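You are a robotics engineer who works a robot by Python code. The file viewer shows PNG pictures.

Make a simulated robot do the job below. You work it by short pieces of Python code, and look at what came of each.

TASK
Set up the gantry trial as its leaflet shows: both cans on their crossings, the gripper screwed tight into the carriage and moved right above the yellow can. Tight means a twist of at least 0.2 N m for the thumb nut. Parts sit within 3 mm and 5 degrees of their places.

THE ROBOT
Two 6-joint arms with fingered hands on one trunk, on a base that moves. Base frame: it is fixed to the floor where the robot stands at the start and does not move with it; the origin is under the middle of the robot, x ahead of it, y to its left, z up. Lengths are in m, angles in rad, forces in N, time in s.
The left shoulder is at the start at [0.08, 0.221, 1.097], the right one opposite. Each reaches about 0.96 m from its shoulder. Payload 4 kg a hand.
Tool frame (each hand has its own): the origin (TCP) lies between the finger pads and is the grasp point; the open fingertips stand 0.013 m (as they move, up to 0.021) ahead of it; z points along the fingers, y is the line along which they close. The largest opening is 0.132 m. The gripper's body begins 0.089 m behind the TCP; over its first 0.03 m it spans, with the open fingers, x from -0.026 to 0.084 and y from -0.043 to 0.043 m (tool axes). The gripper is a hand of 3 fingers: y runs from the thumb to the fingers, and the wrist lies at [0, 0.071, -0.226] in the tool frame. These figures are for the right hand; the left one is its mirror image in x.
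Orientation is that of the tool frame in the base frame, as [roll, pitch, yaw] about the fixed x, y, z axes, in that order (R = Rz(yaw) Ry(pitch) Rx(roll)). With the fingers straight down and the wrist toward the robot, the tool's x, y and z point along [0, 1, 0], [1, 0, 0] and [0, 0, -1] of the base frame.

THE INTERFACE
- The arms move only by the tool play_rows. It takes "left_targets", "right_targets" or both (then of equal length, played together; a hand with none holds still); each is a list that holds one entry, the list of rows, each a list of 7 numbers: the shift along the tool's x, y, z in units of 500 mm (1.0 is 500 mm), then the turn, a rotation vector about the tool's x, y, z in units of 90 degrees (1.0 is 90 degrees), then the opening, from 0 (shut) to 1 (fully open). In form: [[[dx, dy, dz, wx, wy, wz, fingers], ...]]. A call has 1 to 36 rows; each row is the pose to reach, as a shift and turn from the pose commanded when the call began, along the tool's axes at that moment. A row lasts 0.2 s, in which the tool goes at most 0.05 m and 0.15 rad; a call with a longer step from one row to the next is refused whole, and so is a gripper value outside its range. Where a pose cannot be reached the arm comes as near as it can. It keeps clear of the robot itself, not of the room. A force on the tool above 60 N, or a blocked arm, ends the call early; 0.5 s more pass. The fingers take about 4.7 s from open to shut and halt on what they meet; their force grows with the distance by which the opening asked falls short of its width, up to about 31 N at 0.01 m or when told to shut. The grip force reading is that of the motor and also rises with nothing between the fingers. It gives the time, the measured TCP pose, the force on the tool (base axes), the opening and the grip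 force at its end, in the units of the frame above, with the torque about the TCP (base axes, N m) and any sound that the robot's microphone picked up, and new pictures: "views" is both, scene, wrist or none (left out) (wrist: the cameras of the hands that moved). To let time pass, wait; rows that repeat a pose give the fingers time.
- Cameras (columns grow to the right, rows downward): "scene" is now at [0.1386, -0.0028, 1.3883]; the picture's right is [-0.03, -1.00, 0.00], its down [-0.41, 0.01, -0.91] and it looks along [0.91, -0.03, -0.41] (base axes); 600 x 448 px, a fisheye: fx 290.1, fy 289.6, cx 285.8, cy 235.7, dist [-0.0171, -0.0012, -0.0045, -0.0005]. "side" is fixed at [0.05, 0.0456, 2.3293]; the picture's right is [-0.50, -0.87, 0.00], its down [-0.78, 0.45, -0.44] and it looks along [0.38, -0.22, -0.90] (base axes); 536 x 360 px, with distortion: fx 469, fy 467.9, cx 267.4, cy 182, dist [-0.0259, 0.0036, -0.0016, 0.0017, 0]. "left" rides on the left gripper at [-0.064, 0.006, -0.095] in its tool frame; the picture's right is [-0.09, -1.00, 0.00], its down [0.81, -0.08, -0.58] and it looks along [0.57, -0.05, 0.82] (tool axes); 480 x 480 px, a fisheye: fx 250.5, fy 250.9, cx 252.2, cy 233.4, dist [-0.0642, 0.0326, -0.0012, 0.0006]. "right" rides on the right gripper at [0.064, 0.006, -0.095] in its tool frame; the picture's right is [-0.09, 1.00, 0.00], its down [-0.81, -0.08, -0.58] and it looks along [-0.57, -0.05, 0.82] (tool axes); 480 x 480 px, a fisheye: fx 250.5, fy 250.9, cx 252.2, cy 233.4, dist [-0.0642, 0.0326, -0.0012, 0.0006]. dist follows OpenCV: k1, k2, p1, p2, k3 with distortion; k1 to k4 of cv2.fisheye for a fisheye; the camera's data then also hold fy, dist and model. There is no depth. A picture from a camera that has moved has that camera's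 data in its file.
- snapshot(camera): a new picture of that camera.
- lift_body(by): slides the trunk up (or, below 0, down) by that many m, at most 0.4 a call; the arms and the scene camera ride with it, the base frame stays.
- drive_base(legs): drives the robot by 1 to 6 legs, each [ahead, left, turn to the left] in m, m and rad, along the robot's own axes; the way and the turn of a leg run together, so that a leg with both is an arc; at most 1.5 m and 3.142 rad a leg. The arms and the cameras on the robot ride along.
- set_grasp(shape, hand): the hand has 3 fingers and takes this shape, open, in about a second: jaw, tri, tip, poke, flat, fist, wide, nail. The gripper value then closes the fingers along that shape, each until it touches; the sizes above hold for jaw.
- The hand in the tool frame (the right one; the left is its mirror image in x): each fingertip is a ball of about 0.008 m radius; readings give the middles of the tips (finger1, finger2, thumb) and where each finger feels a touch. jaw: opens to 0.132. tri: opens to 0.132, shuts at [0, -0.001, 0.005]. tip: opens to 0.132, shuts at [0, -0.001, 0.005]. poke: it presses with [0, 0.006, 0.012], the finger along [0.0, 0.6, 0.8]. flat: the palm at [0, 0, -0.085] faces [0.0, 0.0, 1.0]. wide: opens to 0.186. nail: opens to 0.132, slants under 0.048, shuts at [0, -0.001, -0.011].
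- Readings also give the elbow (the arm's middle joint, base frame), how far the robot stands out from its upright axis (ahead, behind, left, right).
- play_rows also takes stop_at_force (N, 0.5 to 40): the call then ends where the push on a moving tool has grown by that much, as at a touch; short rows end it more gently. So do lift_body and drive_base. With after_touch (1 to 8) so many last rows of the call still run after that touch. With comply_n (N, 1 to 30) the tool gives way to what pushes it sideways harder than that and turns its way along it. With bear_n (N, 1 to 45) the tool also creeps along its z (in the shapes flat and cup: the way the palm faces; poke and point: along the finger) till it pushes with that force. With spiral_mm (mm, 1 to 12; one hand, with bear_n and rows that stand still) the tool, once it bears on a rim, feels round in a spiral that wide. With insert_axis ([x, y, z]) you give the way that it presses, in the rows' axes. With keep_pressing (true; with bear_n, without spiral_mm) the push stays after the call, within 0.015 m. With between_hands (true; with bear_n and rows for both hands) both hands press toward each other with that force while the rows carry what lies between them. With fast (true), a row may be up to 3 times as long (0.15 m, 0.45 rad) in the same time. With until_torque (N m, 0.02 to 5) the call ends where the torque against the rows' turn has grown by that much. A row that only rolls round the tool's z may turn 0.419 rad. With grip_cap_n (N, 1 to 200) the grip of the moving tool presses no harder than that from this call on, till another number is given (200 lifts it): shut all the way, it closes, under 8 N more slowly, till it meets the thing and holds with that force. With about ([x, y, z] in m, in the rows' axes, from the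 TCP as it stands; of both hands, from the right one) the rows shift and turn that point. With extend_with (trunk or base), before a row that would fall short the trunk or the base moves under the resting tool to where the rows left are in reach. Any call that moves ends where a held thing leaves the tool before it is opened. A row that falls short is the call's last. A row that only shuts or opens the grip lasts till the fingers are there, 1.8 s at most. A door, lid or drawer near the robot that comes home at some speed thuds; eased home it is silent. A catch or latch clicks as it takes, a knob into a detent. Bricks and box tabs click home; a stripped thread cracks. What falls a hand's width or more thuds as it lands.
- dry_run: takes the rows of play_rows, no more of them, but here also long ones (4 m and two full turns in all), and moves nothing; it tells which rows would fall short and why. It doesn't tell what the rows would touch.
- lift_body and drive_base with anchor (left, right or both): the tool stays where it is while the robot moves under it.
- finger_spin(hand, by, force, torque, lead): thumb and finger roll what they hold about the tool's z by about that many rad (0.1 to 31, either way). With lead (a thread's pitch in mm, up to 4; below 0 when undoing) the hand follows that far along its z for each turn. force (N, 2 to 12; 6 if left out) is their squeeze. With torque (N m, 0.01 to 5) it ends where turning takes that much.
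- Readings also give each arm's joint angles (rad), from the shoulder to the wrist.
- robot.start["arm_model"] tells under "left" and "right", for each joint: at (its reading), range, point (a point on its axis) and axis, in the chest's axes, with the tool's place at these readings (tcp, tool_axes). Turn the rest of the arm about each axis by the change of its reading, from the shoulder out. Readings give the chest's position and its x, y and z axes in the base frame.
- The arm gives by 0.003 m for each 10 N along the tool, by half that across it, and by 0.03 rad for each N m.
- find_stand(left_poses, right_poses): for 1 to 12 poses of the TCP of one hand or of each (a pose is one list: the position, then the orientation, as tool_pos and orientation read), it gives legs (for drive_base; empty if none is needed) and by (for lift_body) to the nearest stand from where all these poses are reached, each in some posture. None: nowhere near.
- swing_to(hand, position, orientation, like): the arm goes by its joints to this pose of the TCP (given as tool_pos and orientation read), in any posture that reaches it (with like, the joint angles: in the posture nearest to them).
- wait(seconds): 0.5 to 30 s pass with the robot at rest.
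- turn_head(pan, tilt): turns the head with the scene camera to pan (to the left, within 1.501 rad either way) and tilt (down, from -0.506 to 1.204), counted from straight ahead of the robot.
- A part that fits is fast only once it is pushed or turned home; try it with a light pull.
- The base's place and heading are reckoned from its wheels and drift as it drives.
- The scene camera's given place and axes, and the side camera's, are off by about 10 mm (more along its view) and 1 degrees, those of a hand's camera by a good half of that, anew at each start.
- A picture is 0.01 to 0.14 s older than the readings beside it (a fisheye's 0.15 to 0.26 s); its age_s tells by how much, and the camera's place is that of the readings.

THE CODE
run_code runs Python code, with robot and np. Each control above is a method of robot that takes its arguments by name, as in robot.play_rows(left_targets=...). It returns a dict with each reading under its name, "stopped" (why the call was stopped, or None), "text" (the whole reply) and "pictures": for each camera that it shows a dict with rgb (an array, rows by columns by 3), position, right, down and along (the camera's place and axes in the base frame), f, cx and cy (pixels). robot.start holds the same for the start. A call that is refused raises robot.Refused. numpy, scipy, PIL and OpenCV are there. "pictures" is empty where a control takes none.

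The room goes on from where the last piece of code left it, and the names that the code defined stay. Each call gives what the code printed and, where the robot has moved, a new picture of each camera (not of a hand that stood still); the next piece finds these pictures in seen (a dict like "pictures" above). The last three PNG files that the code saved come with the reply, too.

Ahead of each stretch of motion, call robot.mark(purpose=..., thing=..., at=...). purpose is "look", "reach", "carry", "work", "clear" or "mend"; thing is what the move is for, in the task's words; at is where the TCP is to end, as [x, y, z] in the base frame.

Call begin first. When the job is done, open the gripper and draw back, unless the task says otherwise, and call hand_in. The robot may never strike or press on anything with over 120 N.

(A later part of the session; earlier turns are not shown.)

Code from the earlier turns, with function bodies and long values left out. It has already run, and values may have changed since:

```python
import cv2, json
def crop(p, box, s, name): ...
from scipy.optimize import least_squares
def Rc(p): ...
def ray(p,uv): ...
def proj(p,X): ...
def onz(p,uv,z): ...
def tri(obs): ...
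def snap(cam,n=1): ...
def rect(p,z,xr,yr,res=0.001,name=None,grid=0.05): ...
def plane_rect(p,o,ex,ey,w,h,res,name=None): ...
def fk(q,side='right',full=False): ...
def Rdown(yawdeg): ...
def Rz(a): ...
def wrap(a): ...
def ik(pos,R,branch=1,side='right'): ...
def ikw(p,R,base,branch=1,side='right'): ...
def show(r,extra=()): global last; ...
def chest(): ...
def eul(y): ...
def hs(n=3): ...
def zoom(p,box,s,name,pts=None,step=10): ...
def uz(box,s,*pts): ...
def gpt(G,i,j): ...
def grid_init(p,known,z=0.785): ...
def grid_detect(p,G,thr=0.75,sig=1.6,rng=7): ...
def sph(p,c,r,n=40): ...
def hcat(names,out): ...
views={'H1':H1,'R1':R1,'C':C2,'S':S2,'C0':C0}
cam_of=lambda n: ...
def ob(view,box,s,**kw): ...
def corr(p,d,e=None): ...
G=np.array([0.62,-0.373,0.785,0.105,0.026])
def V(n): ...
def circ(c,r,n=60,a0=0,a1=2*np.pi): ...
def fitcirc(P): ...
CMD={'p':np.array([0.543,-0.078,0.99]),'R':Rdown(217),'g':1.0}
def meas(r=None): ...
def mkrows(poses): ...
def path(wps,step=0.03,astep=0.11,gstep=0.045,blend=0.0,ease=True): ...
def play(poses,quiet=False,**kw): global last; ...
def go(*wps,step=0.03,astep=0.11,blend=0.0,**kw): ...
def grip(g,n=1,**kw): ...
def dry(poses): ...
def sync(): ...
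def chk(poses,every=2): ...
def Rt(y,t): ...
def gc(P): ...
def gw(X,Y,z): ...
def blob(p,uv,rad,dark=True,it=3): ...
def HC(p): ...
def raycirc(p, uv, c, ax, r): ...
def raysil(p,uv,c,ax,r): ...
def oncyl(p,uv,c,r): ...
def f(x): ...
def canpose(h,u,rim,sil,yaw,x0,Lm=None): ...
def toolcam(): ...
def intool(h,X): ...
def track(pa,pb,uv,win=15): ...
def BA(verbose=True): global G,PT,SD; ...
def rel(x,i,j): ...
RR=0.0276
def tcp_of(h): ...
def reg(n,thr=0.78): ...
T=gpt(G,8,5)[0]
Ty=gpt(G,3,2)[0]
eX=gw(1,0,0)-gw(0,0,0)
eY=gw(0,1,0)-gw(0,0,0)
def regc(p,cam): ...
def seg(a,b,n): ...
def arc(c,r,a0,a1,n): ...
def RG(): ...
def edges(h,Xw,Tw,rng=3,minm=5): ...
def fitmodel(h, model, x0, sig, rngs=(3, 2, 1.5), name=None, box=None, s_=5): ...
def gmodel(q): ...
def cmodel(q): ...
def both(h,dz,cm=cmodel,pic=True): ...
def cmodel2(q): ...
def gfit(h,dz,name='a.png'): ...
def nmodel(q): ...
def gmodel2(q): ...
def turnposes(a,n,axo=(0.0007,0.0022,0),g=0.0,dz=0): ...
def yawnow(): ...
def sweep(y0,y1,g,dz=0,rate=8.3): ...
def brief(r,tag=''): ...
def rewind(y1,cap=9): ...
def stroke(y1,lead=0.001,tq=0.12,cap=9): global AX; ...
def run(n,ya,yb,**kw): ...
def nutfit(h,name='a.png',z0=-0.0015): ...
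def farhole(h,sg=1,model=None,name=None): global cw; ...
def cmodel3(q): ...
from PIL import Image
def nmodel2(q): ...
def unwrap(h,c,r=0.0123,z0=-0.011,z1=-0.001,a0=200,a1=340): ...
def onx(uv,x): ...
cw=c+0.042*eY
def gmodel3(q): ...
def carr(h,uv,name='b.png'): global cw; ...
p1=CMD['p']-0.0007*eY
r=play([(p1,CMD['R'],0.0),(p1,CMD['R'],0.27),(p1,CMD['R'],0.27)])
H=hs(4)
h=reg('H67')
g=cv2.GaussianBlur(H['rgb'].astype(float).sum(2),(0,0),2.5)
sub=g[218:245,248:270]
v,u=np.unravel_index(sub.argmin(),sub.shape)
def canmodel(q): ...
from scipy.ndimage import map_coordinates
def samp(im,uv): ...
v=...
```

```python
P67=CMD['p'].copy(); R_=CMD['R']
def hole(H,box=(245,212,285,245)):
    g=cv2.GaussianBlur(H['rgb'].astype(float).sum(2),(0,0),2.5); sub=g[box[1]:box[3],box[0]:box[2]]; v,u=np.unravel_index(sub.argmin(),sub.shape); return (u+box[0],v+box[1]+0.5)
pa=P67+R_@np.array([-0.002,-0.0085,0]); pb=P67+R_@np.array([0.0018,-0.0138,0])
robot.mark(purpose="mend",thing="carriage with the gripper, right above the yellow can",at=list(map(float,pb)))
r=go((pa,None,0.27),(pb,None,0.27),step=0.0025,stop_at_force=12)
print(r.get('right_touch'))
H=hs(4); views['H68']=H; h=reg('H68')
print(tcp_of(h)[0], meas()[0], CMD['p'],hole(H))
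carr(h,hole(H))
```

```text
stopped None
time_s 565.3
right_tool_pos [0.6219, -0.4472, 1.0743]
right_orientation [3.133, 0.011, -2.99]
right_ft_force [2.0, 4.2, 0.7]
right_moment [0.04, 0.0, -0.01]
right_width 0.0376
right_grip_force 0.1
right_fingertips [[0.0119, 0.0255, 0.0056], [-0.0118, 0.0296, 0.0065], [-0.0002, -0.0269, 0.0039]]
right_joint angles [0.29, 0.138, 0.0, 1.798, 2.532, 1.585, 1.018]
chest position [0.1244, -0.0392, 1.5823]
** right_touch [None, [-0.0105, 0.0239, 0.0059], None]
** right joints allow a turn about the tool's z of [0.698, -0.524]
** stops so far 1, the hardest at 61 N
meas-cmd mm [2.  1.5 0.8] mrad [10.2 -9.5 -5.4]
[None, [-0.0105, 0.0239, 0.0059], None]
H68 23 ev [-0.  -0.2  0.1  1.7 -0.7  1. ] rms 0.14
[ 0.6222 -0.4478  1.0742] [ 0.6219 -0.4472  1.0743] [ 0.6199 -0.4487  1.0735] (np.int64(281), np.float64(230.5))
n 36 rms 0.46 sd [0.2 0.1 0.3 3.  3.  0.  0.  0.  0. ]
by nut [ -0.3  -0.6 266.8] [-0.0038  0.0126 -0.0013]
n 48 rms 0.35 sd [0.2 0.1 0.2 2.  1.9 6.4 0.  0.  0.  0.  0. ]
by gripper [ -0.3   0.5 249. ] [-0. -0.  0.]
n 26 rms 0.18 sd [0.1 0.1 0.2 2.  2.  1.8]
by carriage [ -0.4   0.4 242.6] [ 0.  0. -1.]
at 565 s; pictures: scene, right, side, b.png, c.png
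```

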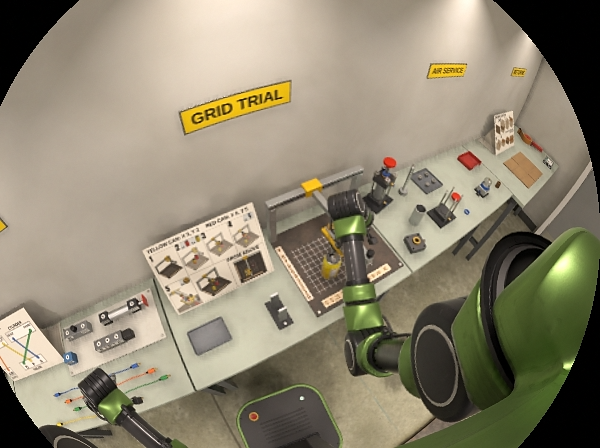

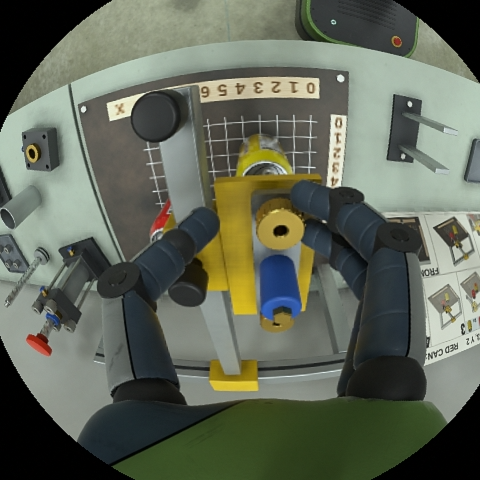

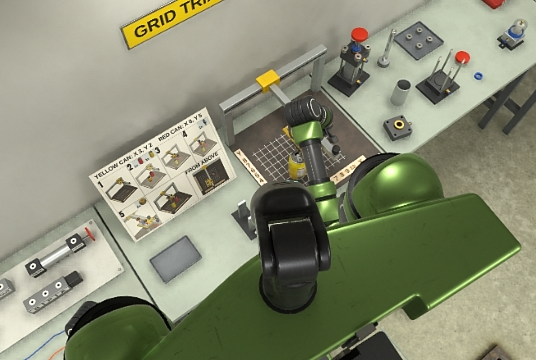

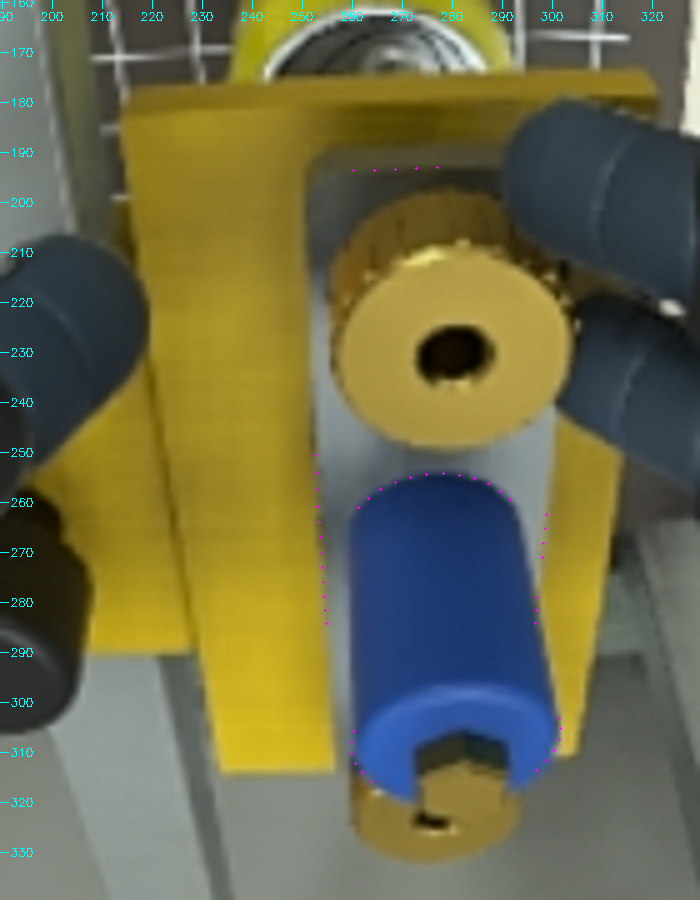

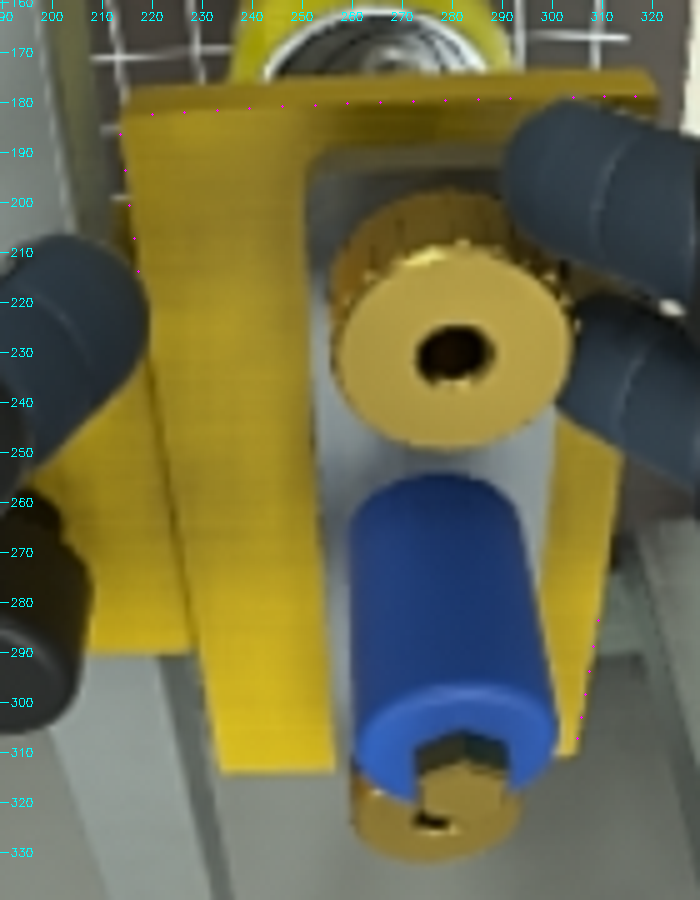

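```python
pc=CMD['p']+R_@np.array([0.0025,-0.0003,0])
r=go((pc,None,0.27),step=0.002,stop_at_force=10)
print(r.get('right_touch'))
H=hs(4); views['H69']=H; h=reg('H69')
print(tcp_of(h)[0], meas()[0], CMD['p'],hole(H))
carr(h,hole(H))
```

```text
stopped None
time_s 566.1
right_tool_pos [0.62, -0.4478, 1.0728]
right_orientation [3.133, 0.011, -2.99]
right_ft_force [2.3, 2.9, -0.9]
right_moment [0.0, -0.04, 0.0]
right_width 0.0358
right_grip_force 0.1
right_fingertips [[0.0119, 0.0255, 0.0056], [-0.0113, 0.0251, 0.0053], [-0.0002, -0.0269, 0.0039]]
right_joint angles [0.291, 0.131, 0.0, 1.801, 2.532, 1.583, 1.018]
chest position [0.1244, -0.0392, 1.5823]
** right_touch [None, [-0.011, 0.0197, 0.0045], None]
** right joints allow a turn about the tool's z of [0.698, -0.524]
** stops so far 1, the hardest at 61 N
meas-cmd mm [ 2.5  1.6 -0.7] mrad [10.2 -9.5 -5.4]
[None, [-0.011, 0.0197, 0.0045], None]
H69 19 ev [ 0.8 -0.2 -0.4  2.1 -1.  -1.3] rms 0.15
[ 0.6205 -0.4481  1.0736] [ 0.62   -0.4478  1.0728] [ 0.6175 -0.4494  1.0735] (np.int64(271), np.float64(234.5))
n 36 rms 0.48 sd [0.2 0.1 0.3 3.  3.  0.  0.  0.  0. ]
by nut [  4.3  -0.6 266.8] [-0.0053  0.0081 -0.002 ]
n 51 rms 0.30 sd [0.2 0.1 0.2 2.  1.8 5.9 0.  0.  0.  0.  0. ]
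by gripper [  4.4   0.5 249. ] [-0.  1. -2.]
n 22 rms 0.28 sd [0.1 0.1 0.2 2.  2.  1.8]
by carriage [  4.2   0.4 242.6] [ 0.  0. -0.]
at 566 s; pictures: scene, side, b.png, c.png
```

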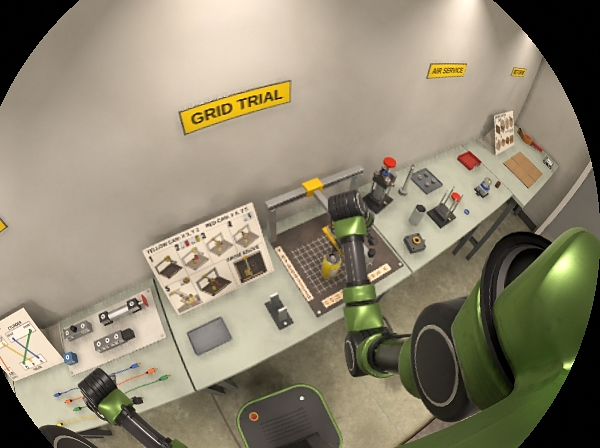

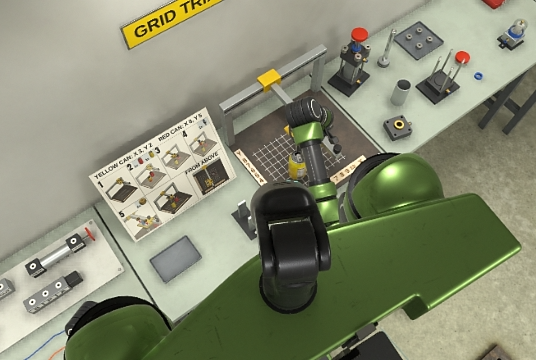

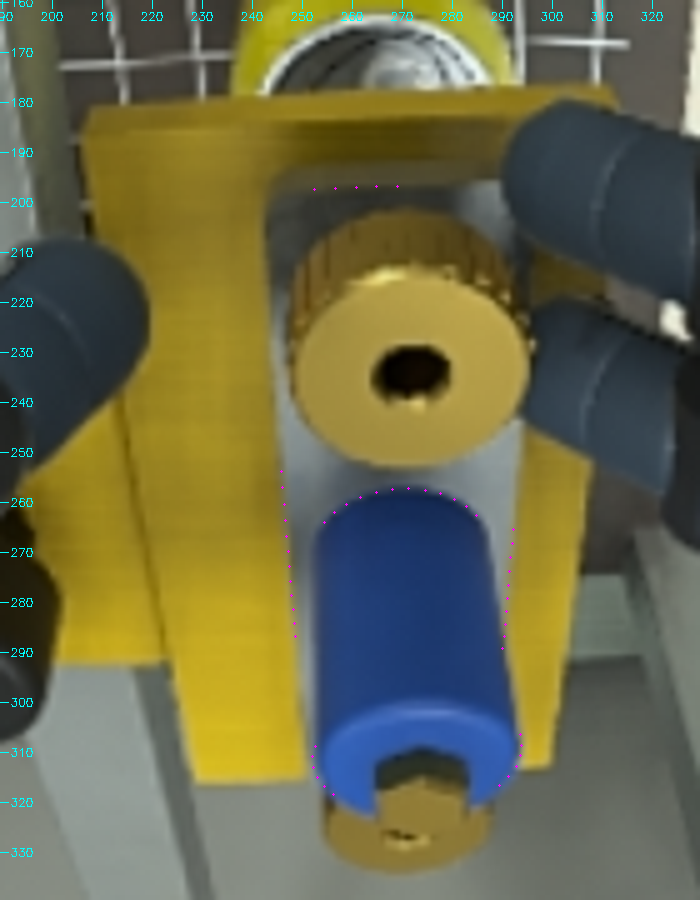

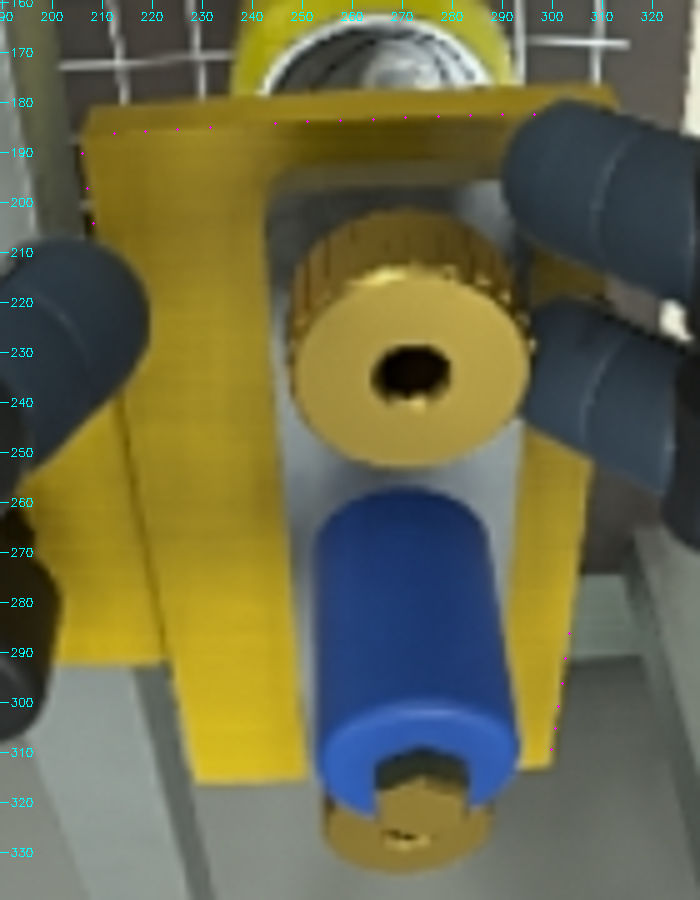

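```python
pg=P67+0.0054*eX+R_@np.array([-0.0042,-0.0027,0])
robot.mark(purpose="mend",thing="carriage with the gripper, right above the yellow can",at=[0.6205,-0.435,1.0735])
ps=path([(pg,None,0.24)],0.003,0.11)
r=play(ps+[(pg,R_,0.0)]*2,grip_cap_n=24)
print(r.get('right_touch'))
H=hs(4); views['H70']=H; h=reg('H70')
print(tcp_of(h)[0], meas()[0], CMD['p'],hole(H))
carr(h,hole(H))
```

```text
stopped None
time_s 568.8
right_tool_pos [0.6252, -0.444, 1.0738]
right_orientation [3.133, 0.009, -2.99]
right_ft_force [-0.9, 0.3, 0.7]
right_moment [0.03, -0.02, 0.01]
right_width 0.0163
right_grip_force 16.8
right_fingertips [[0.0117, 0.0146, 0.0049], [-0.0117, 0.0165, 0.0051], [-0.0003, -0.0146, 0.004]]
right_joint angles [0.272, 0.143, 0.0, 1.785, 2.525, 1.59, 1.031]
chest position [0.124, -0.041, 1.5813]
** left_mean force [-0.12, 0.05, 0.14]
** right_mean force [0.42, 0.26, -0.26]
** right_touch [[0.0068, 0.012, 0.0048], [-0.0087, 0.0119, 0.0051], [-0.0007, -0.0091, 0.0025]]
** right joints allow a turn about the tool's z of [0.698, -0.524]
** stops so far 1, the hardest at 61 N
meas-cmd mm [ 0.5 -1.8  0.3] mrad [ 9.9 -7.6 -5.4]
[[0.0068, 0.012, 0.0048], [-0.0087, 0.0119, 0.0051], [-0.0007, -0.0091, 0.0025]]
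H70 21 ev [ 0.4 -0.5 -1.2 -1.7 -0.  -0.5] rms 0.14
[ 0.6253 -0.4429  1.073 ] [ 0.6252 -0.444   1.0738] [ 0.6247 -0.4422  1.0735] (np.int64(259), np.float64(226.5))
n 35 rms 0.45 sd [0.2 0.1 0.3 3.3 3.  0.  0.  0.  0. ]
by nut [  5.3  -1.  267. ] [ 0.0007  0.0025 -0.0029]
n 50 rms 0.29 sd [0.2 0.1 0.2 2.  1.8 6.3 0.  0.  0.  0.  0. ]
by gripper [  5.3   0.3 249. ] [-0. -0. -5.]
n 24 rms 0.23 sd [0.1 0.1 0.2 2.  2.  1.8]
by carriage [  5.2   0.  242.6] [ 0. -0.  1.]
at 569 s; pictures: scene, right, side, b.png, c.png
```

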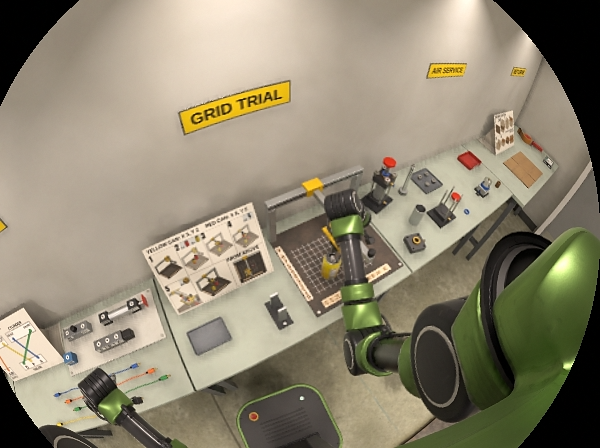

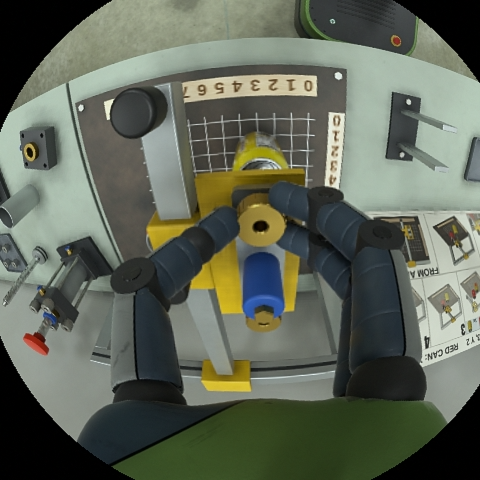

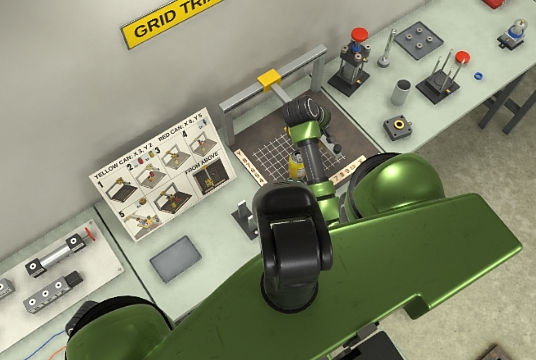

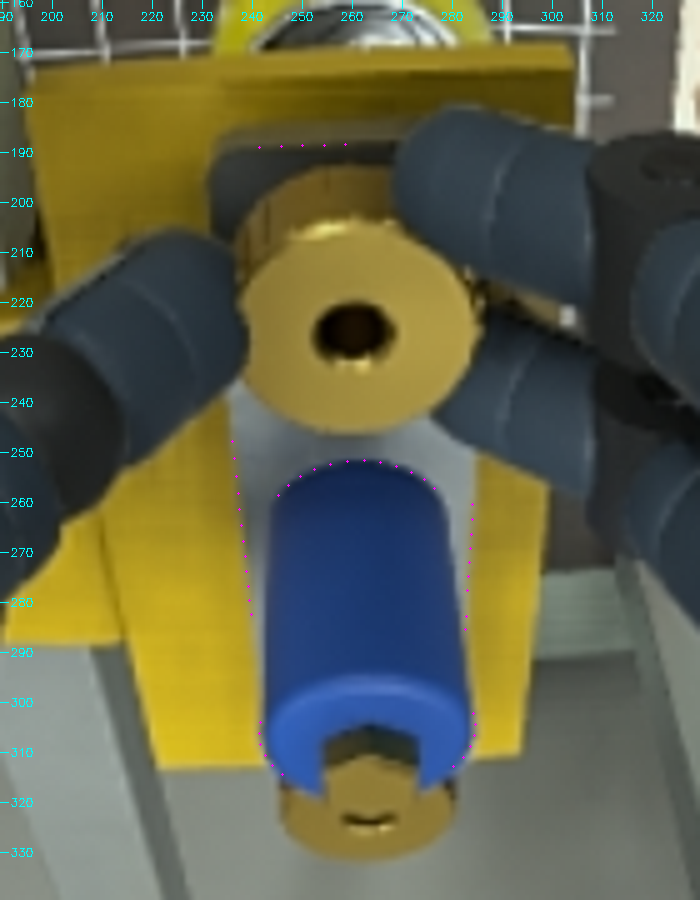

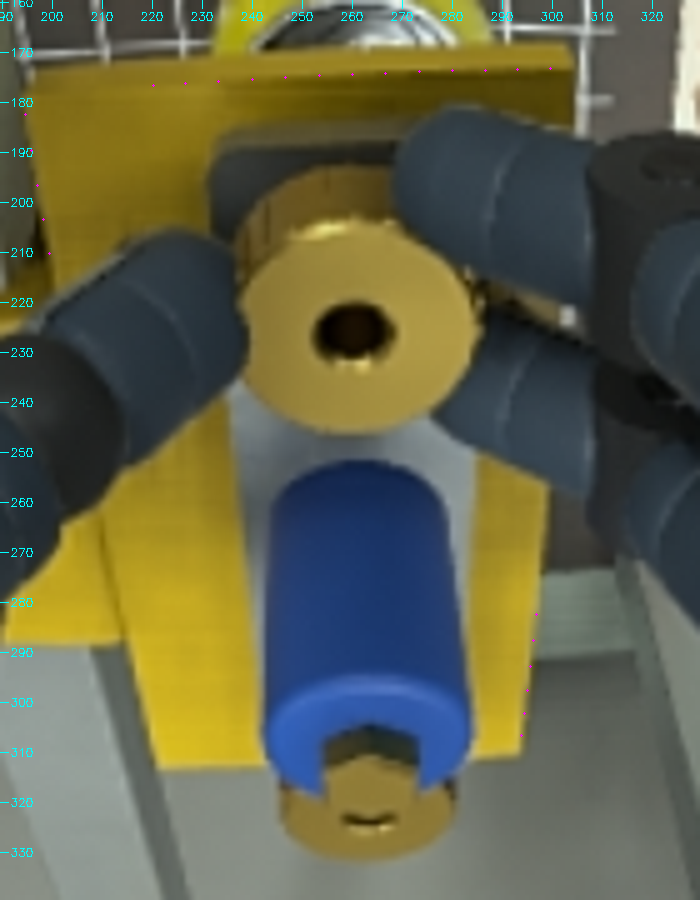

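```python
P70=CMD['p'].copy()
pt=np.array([0.6202,-0.4347,1.0735])+0.0004*eX
print((pt-P70)@eX,(pt-P70)@eY)
r=go((pt,None,0.0),step=0.002,stop_at_force=12)
print(r.get('right_touch'))
H=hs(4); views['H71']=H; h=reg('H71')
print(tcp_of(h)[0], meas()[0], CMD['p'],hole(H))
carr(h,hole(H))
```

```text
-0.007521433046085391 -0.0036199148668392984
stopped None
time_s 570.6
right_tool_pos [0.6238, -0.436, 1.073]
right_orientation [3.136, 0.017, -2.992]
right_ft_force [3.5, -3.3, 0.6]
right_moment [0.0, -0.03, -0.01]
right_width 0.0155
right_grip_force 24.0
right_fingertips [[0.012, 0.0133, 0.0039], [-0.0123, 0.0166, 0.0056], [-0.0005, -0.0158, 0.0038]]
right_joint angles [0.262, 0.127, 0.0, 1.806, 2.52, 1.595, 1.042]
chest position [0.1262, -0.0424, 1.5817]
** right_touch [[0.0074, 0.0099, 0.0039], [-0.009, 0.0106, 0.0053], [-0.001, -0.0089, 0.0045]]
** right joints allow a turn about the tool's z of [0.698, -0.524]
** stops so far 1, the hardest at 61 N
meas-cmd mm [ 3.6 -0.9 -0.5] mrad [  8.1 -15.9  -7.4]
[[0.0074, 0.0099, 0.0039], [-0.009, 0.0106, 0.0053], [-0.001, -0.0089, 0.0045]]
H71 19 ev [-0.1  0.1 -0.2  0.7  0.1 -1.3] rms 0.14
[ 0.6231 -0.4377  1.0731] [ 0.6238 -0.436   1.073 ] [ 0.6202 -0.4351  1.0735] (np.int64(258), np.float64(226.5))
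n 36 rms 0.44 sd [0.2 0.1 0.3 2.9 3.  0.  0.  0.  0. ]
by nut [  0.8  -2.1 266.9] [ 0.0003  0.0017 -0.0027]
n 50 rms 0.26 sd [0.2 0.1 0.2 2.  1.8 6.2 0.  0.  0.  0.  0. ]
by gripper [  1.  -1. 249.] [-0. -1. -6.]
n 22 rms 0.19 sd [0.1 0.1 0.2 2.  2.  1.8]
by carriage [  1.   -1.2 242.6] [ 0.  0. -1.]
at 571 s; pictures: scene, right, side, b.png, c.png
```

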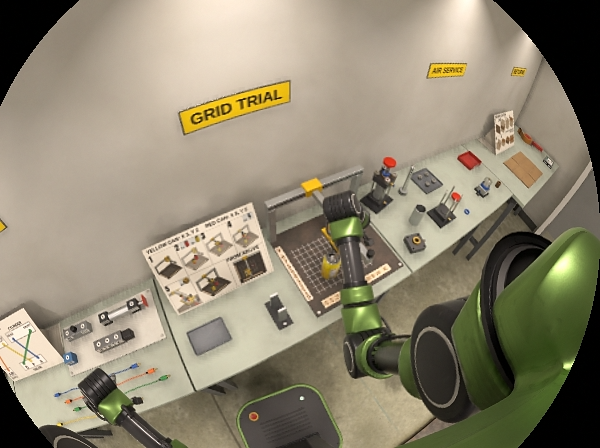

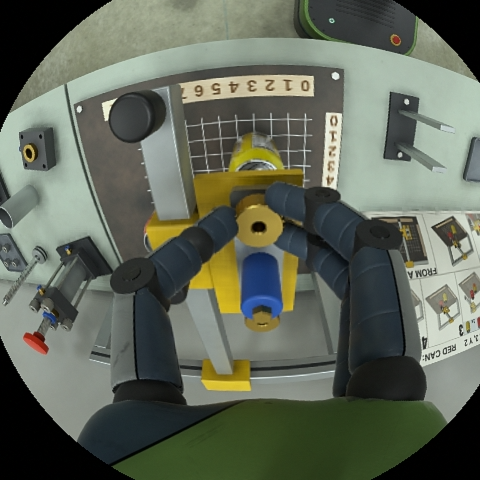

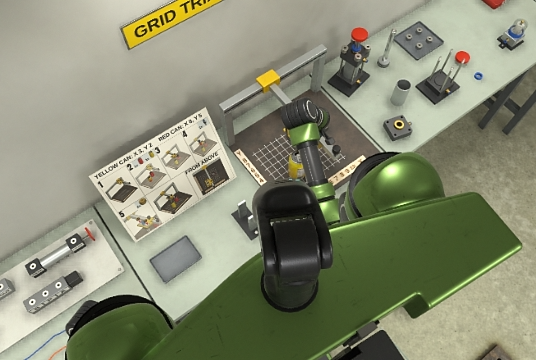

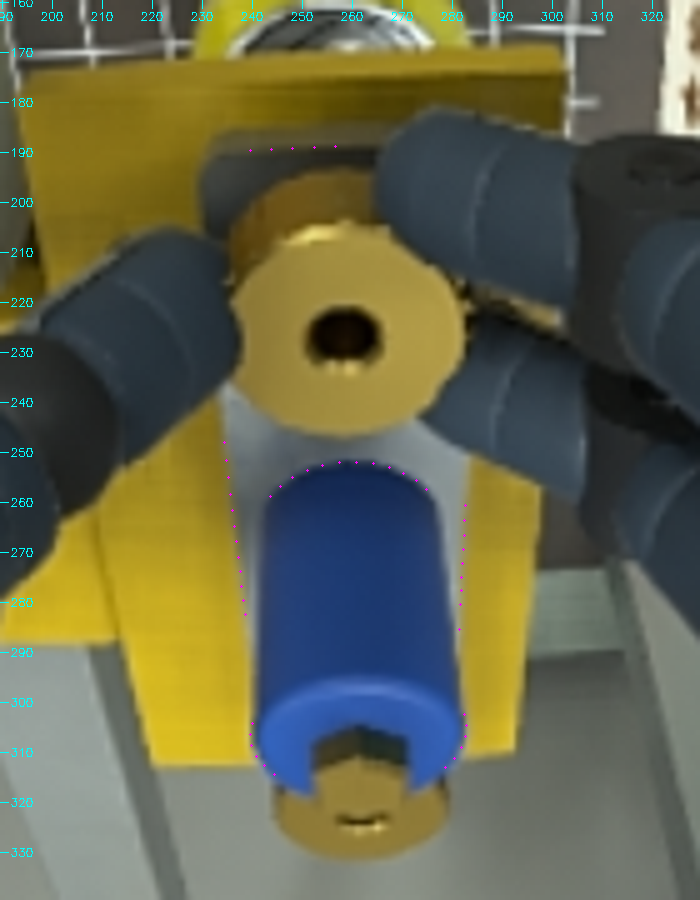

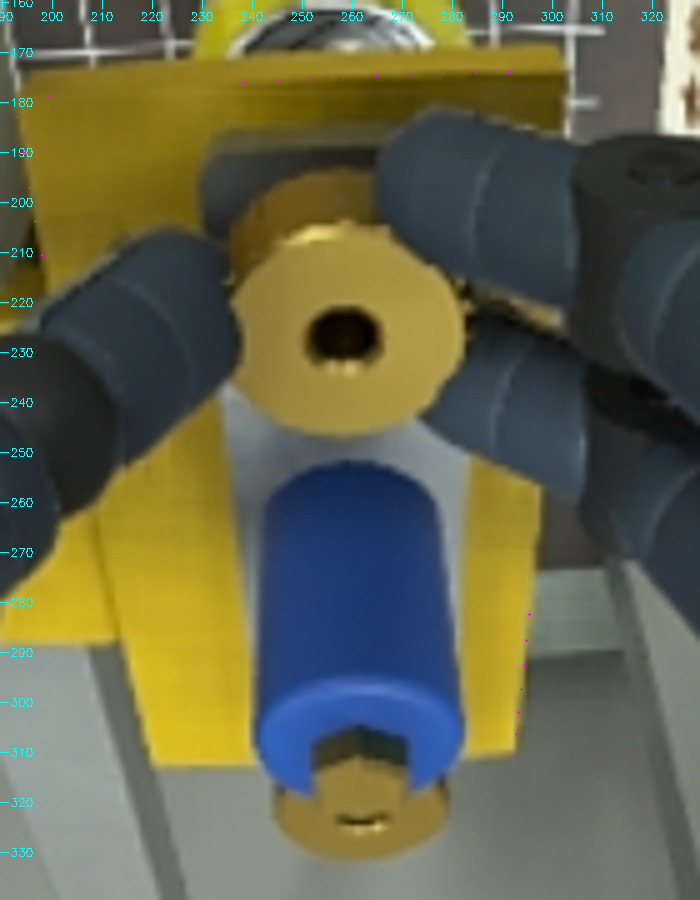

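```python
pt=CMD['p']+0.0054*eY+0.0003*eX
r=go((pt,None,0.0),step=0.002,stop_at_force=14)
print(r.get('right_touch'))
H=hs(4); views['H72']=H; h=reg('H72')
print(tcp_of(h)[0], meas()[0], CMD['p'],hole(H))
carr(h,hole(H))
```

```text
stopped None
time_s 572.1
right_tool_pos [0.6248, -0.4372, 1.0725]
right_orientation [3.133, 0.008, -2.993]
right_ft_force [-3.4, -4.1, -0.5]
right_moment [0.0, 0.03, 0.04]
right_width 0.0156
right_grip_force 24.3
right_fingertips [[0.012, 0.0133, 0.0039], [-0.0119, 0.0154, 0.0051], [-0.0005, -0.0158, 0.0038]]
right_joint angles [0.257, 0.14, 0.0, 1.787, 2.517, 1.599, 1.044]
chest position [0.1248, -0.0411, 1.5821]
** right_touch [[0.0065, 0.0099, 0.0046], [-0.0093, 0.011, 0.0052], [-0.001, -0.01, 0.004]]
** right joints allow a turn about the tool's z of [0.698, -0.524]
** stops so far 1, the hardest at 61 N
meas-cmd mm [-0.8 -2.4 -1. ] mrad [ 9.7 -6.6 -8.5]
[[0.0065, 0.0099, 0.0046], [-0.0093, 0.011, 0.0052], [-0.001, -0.01, 0.004]]
H72 16 ev [ 0.2 -0.1 -0.2  0.6 -0.4 -1.9] rms 0.16
[ 0.6244 -0.4369  1.0732] [ 0.6248 -0.4372  1.0725] [ 0.6256 -0.4348  1.0735] (np.int64(258), np.float64(226.5))
n 36 rms 0.49 sd [0.2 0.1 0.3 3.1 3.  0.  0.  0.  0. ]
by nut [  0.1  -1.2 267.1] [ 0.0007  0.0017 -0.0028]
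n 50 rms 0.31 sd [0.2 0.1 0.2 2.  1.8 6.1 0.  0.  0.  0.  0. ]
by gripper [  0.3   0.1 249. ] [-0. -0. -5.]
n 22 rms 0.18 sd [0.1 0.1 0.2 2.  2.  1.8]
by carriage [  0.2  -0.1 242.6] [-0. -0.  0.]
at 572 s; pictures: scene, side, b.png, c.png
```

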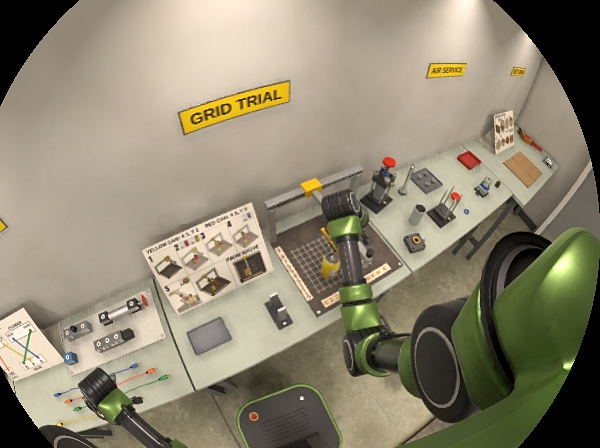

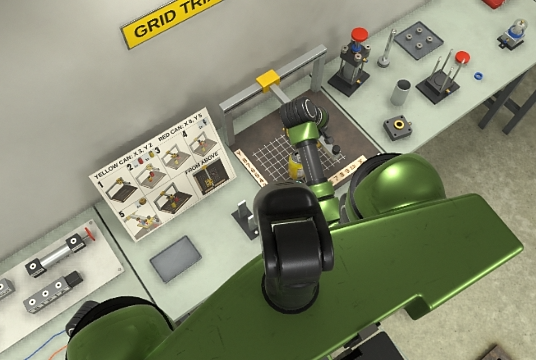

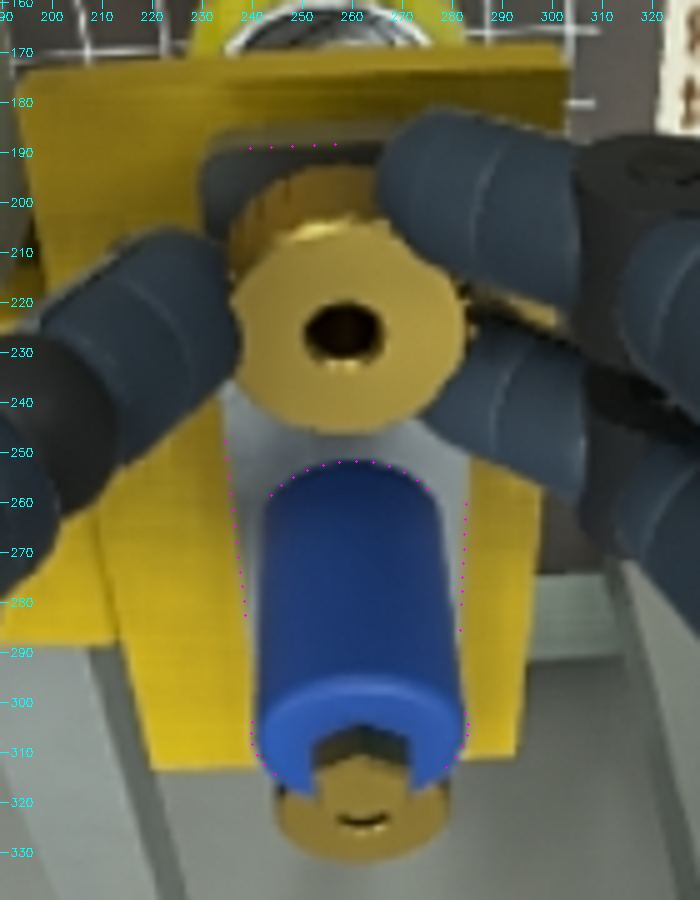

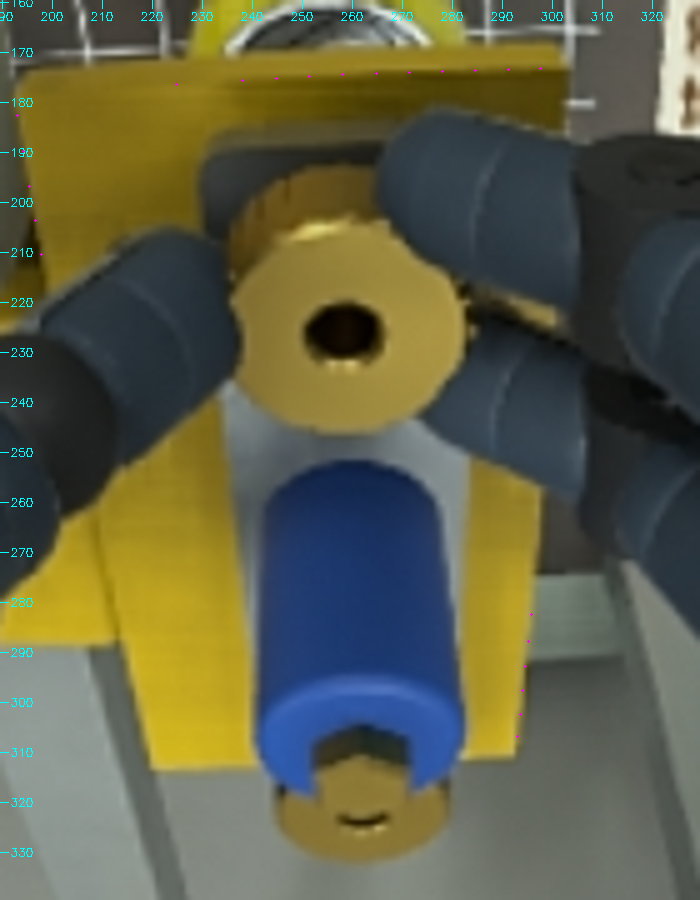

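```python
pt=CMD['p']-0.0019*eY+0.0017*eX
robot.mark(purpose="clear",thing="near thumb nut",at=list(map(float,pt+[0,0,0.065])))
r=play([(pt,R_,0.0),(pt,R_,0.0),(pt,R_,0.27),(pt,R_,0.27)])
print(r.get('right_touch'))
H=hs(4); views['H73']=H; h=reg('H73')
print(tcp_of(h)[0], meas()[0], CMD['p'],hole(H))
carr(h,hole(H))
```

```text
stopped None
time_s 573.8
right_tool_pos [0.6249, -0.4373, 1.0728]
right_orientation [3.133, 0.01, -2.992]
right_ft_force [-0.2, 0.3, -0.8]
right_moment [0.0, 0.02, -0.03]
right_width 0.0353
right_grip_force 0.2
right_fingertips [[0.0118, 0.026, 0.0049], [-0.0119, 0.0259, 0.004], [0.0002, -0.0273, 0.0038]]
right_joint angles [0.26, 0.138, 0.0, 1.791, 2.52, 1.597, 1.042]
chest position [0.1255, -0.0399, 1.5817]
** left_mean force [0.15, -0.01, -0.01]
** right_mean force [-1.1, -0.49, 0.42]
** right joints allow a turn about the tool's z of [0.698, -0.524]
** stops so far 1, the hardest at 61 N
meas-cmd mm [ 1.  -0.6 -0.7] mrad [10.  -8.6 -7.4]
None
H73 18 ev [ 0.7 -0.  -0.3  0.2 -2.1 -0.7] rms 0.15
[ 0.6252 -0.4368  1.0735] [ 0.6249 -0.4373  1.0728] [ 0.6239 -0.4367  1.0735] (np.int64(258), np.float64(225.5))
n 35 rms 0.47 sd [0.3 0.1 0.4 3.4 3.  0.  0.  0.  0. ]
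by nut [  0.1  -0.5 267.2] [ 0.0008  0.0018 -0.0025]
n 50 rms 0.27 sd [0.2 0.1 0.2 2.  1.9 6.  0.  0.  0.  0.  0. ]
by gripper [  0.2   0.6 249.4] [-0. -1. -3.]
n 23 rms 0.12 sd [0.1 0.1 0.2 2.  2.  1.8]
by carriage [  0.2   0.6 242.6] [-0. -0.  1.]
at 574 s; pictures: scene, right, side, b.png, c.png
```

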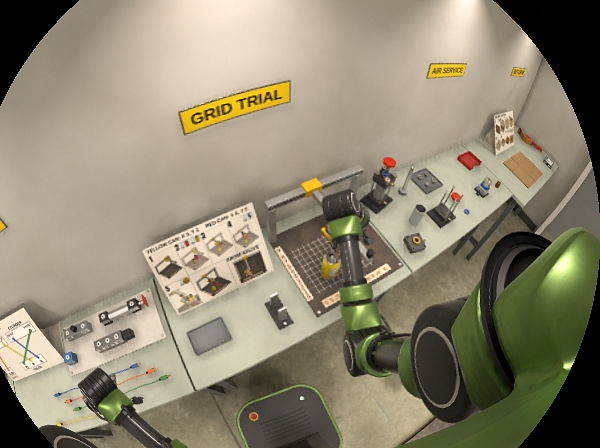

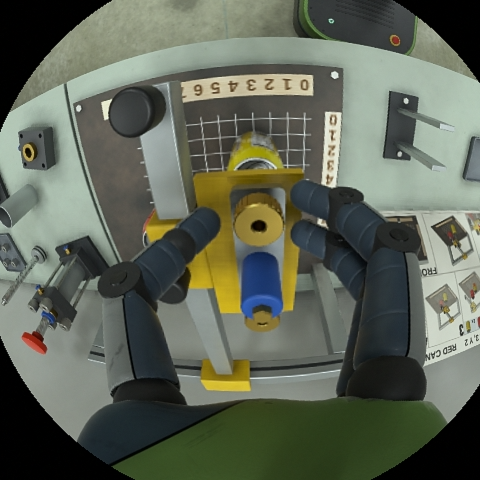

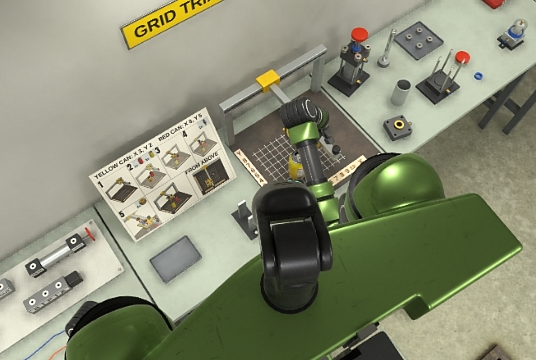

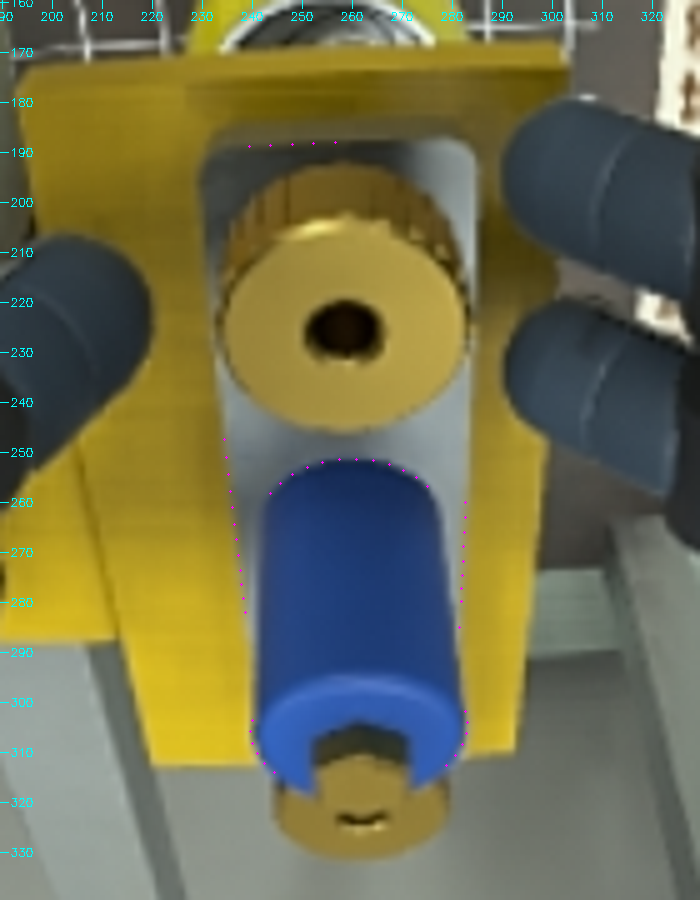

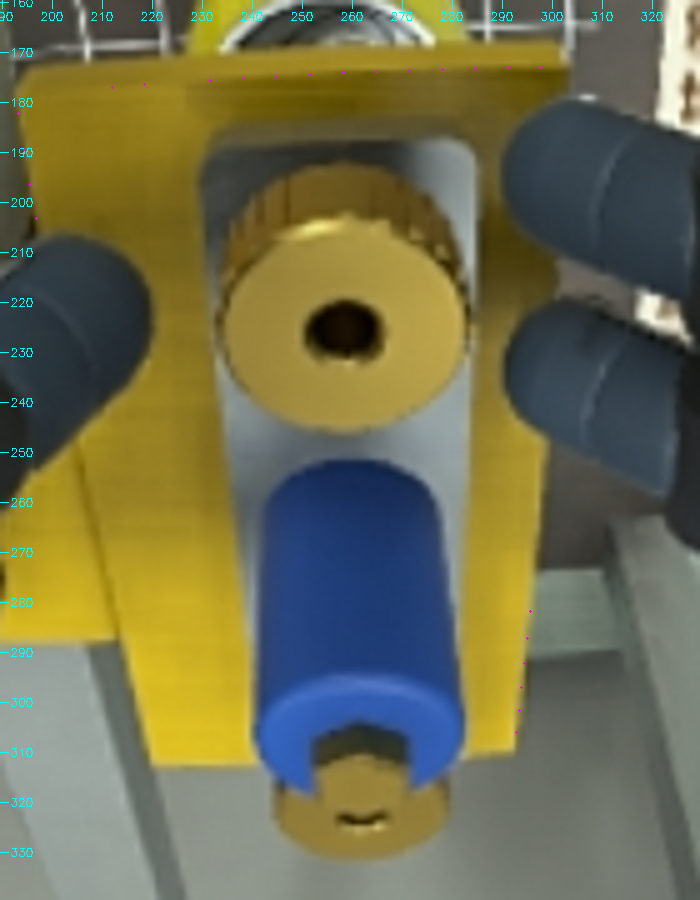

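```python
pu=CMD['p']+[-0.002,0,0.055]; pe=np.array([0.52,-0.36,1.15])
ps=path([(pu,None,0.32),(pe,Rt(178,12),1.0)],0.02,0.1,blend=2.0)
chk(ps,3); print(len(ps))
print(np.round([np.r_[p,g] for p,R,g in ps[:7]],4))
print(robot.dry_run(right_targets=[mkrows(ps)])['text'])
```

```text
[ 0.623 -0.437  1.093] [0.25 0.15 1.83 2.51 1.64 1.  ] 0.000 m 0.35 j4 [ 0.29 -0.28  1.22]
[ 0.614 -0.431  1.13 ] [0.25 0.15 1.95 2.5  1.73 0.96] 0.000 m 0.27 j5 [ 0.29 -0.28  1.22]
[ 0.594 -0.415  1.134] [0.23 0.08 2.04 2.49 1.76 1.01] 0.000 m 0.25 j5 [ 0.27 -0.28  1.21]
[ 0.574 -0.4    1.139] [0.2  0.01 2.14 2.47 1.78 1.07] 0.000 m 0.22 j5 [ 0.25 -0.27  1.21]
[ 0.553 -0.385  1.143] [ 0.17 -0.06  2.22  2.46  1.81  1.14] 0.000 m 0.20 j5 [ 0.22 -0.26  1.21]
[ 0.533 -0.37   1.147] [ 0.13 -0.13  2.31  2.44  1.83  1.21] 0.000 m 0.18 j5 [ 0.19 -0.26  1.21]
[ 0.52 -0.36  1.15] [ 0.1  -0.18  2.36  2.43  1.84  1.26] 0.000 m 0.17 j5 [ 0.17 -0.26  1.21]
20
[[ 0.6238 -0.4367  1.0787  0.2747]
 [ 0.6232 -0.4367  1.0932  0.2879]
 [ 0.6224 -0.4366  1.1127  0.3065]
 [ 0.6195 -0.4348  1.1258  0.3343]
 [ 0.6138 -0.4305  1.1302  0.3746]
 [ 0.6071 -0.4255  1.1316  0.4193]
 [ 0.6004 -0.4205  1.1331  0.464 ]]
every row is in reach
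right fingertips at the last pose, as now bent (base frame): [[0.512, -0.334, 1.142], [0.535, -0.335, 1.148], [0.521, -0.387, 1.146]]
at 574 s; pictures: scene, side
```

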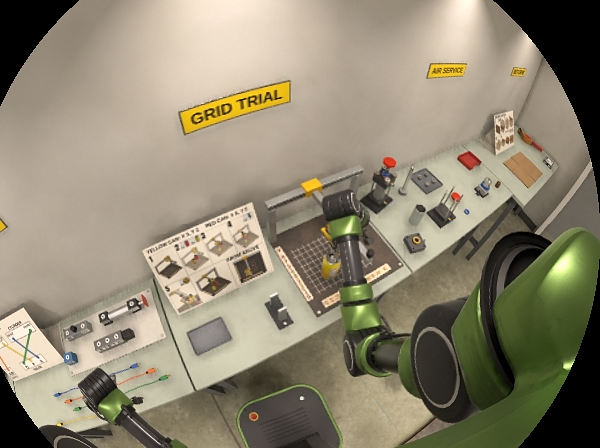

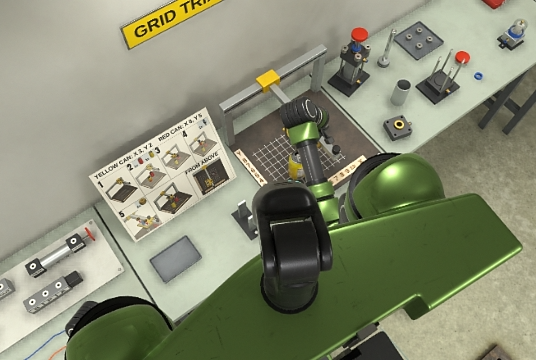

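```python
robot.mark(purpose="clear",thing="gantry trial",at=list(map(float,pe)))
r=play(ps)
H=hs(5); views['H74']=H; h=reg('H74')
print(tcp_of(h)[0], meas()[0], CMD['p'])
c=proj(h,np.array([cw,Ty,T])); print(c)
Image.fromarray(H['rgb']).resize((960,960),Image.BICUBIC).save('h.png')
S=snap('scene',4); zoom(S,(250,150,430,330),5,'a.png')
S2=snap('side',4); zoom(S2,(200,40,400,210),5,'b.png')
```

```text
stopped None
time_s 578.2
right_tool_pos [0.5203, -0.3599, 1.1493]
right_orientation [3.136, 0.212, 3.097]
right_ft_force [-0.3, 0.0, 0.8]
right_moment [0.0, -0.01, 0.01]
right_width 0.1321
right_grip_force 0.1
right_fingertips [[0.012, 0.074, 0.0062], [-0.0117, 0.0747, 0.0046], [0.0001, -0.0755, 0.0038]]
right_joint angles [0.103, -0.175, 0.0, 2.354, 2.433, 1.843, 1.272]
chest position [0.1221, -0.0401, 1.5822]
** right joints allow a turn about the tool's z of [0.175, -0.873]
** stops so far 1, the hardest at 61 N
meas-cmd mm [ 0.3  0.1 -0.7] mrad [ 5.4 -2.8 -8.5]
H74 49 ev [ 0.9 -1.3 -0.6 -0.5  1.   0.6] rms 0.11
[ 0.5228 -0.3607  1.1489] [ 0.5203 -0.3599  1.1493] [ 0.52 -0.36  1.15]
[[209.7839 256.5744]
 [222.4098 156.013 ]
 [179.644  198.8613]]
at 578 s; pictures: scene, right, side, h.png, a.png, b.png
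```

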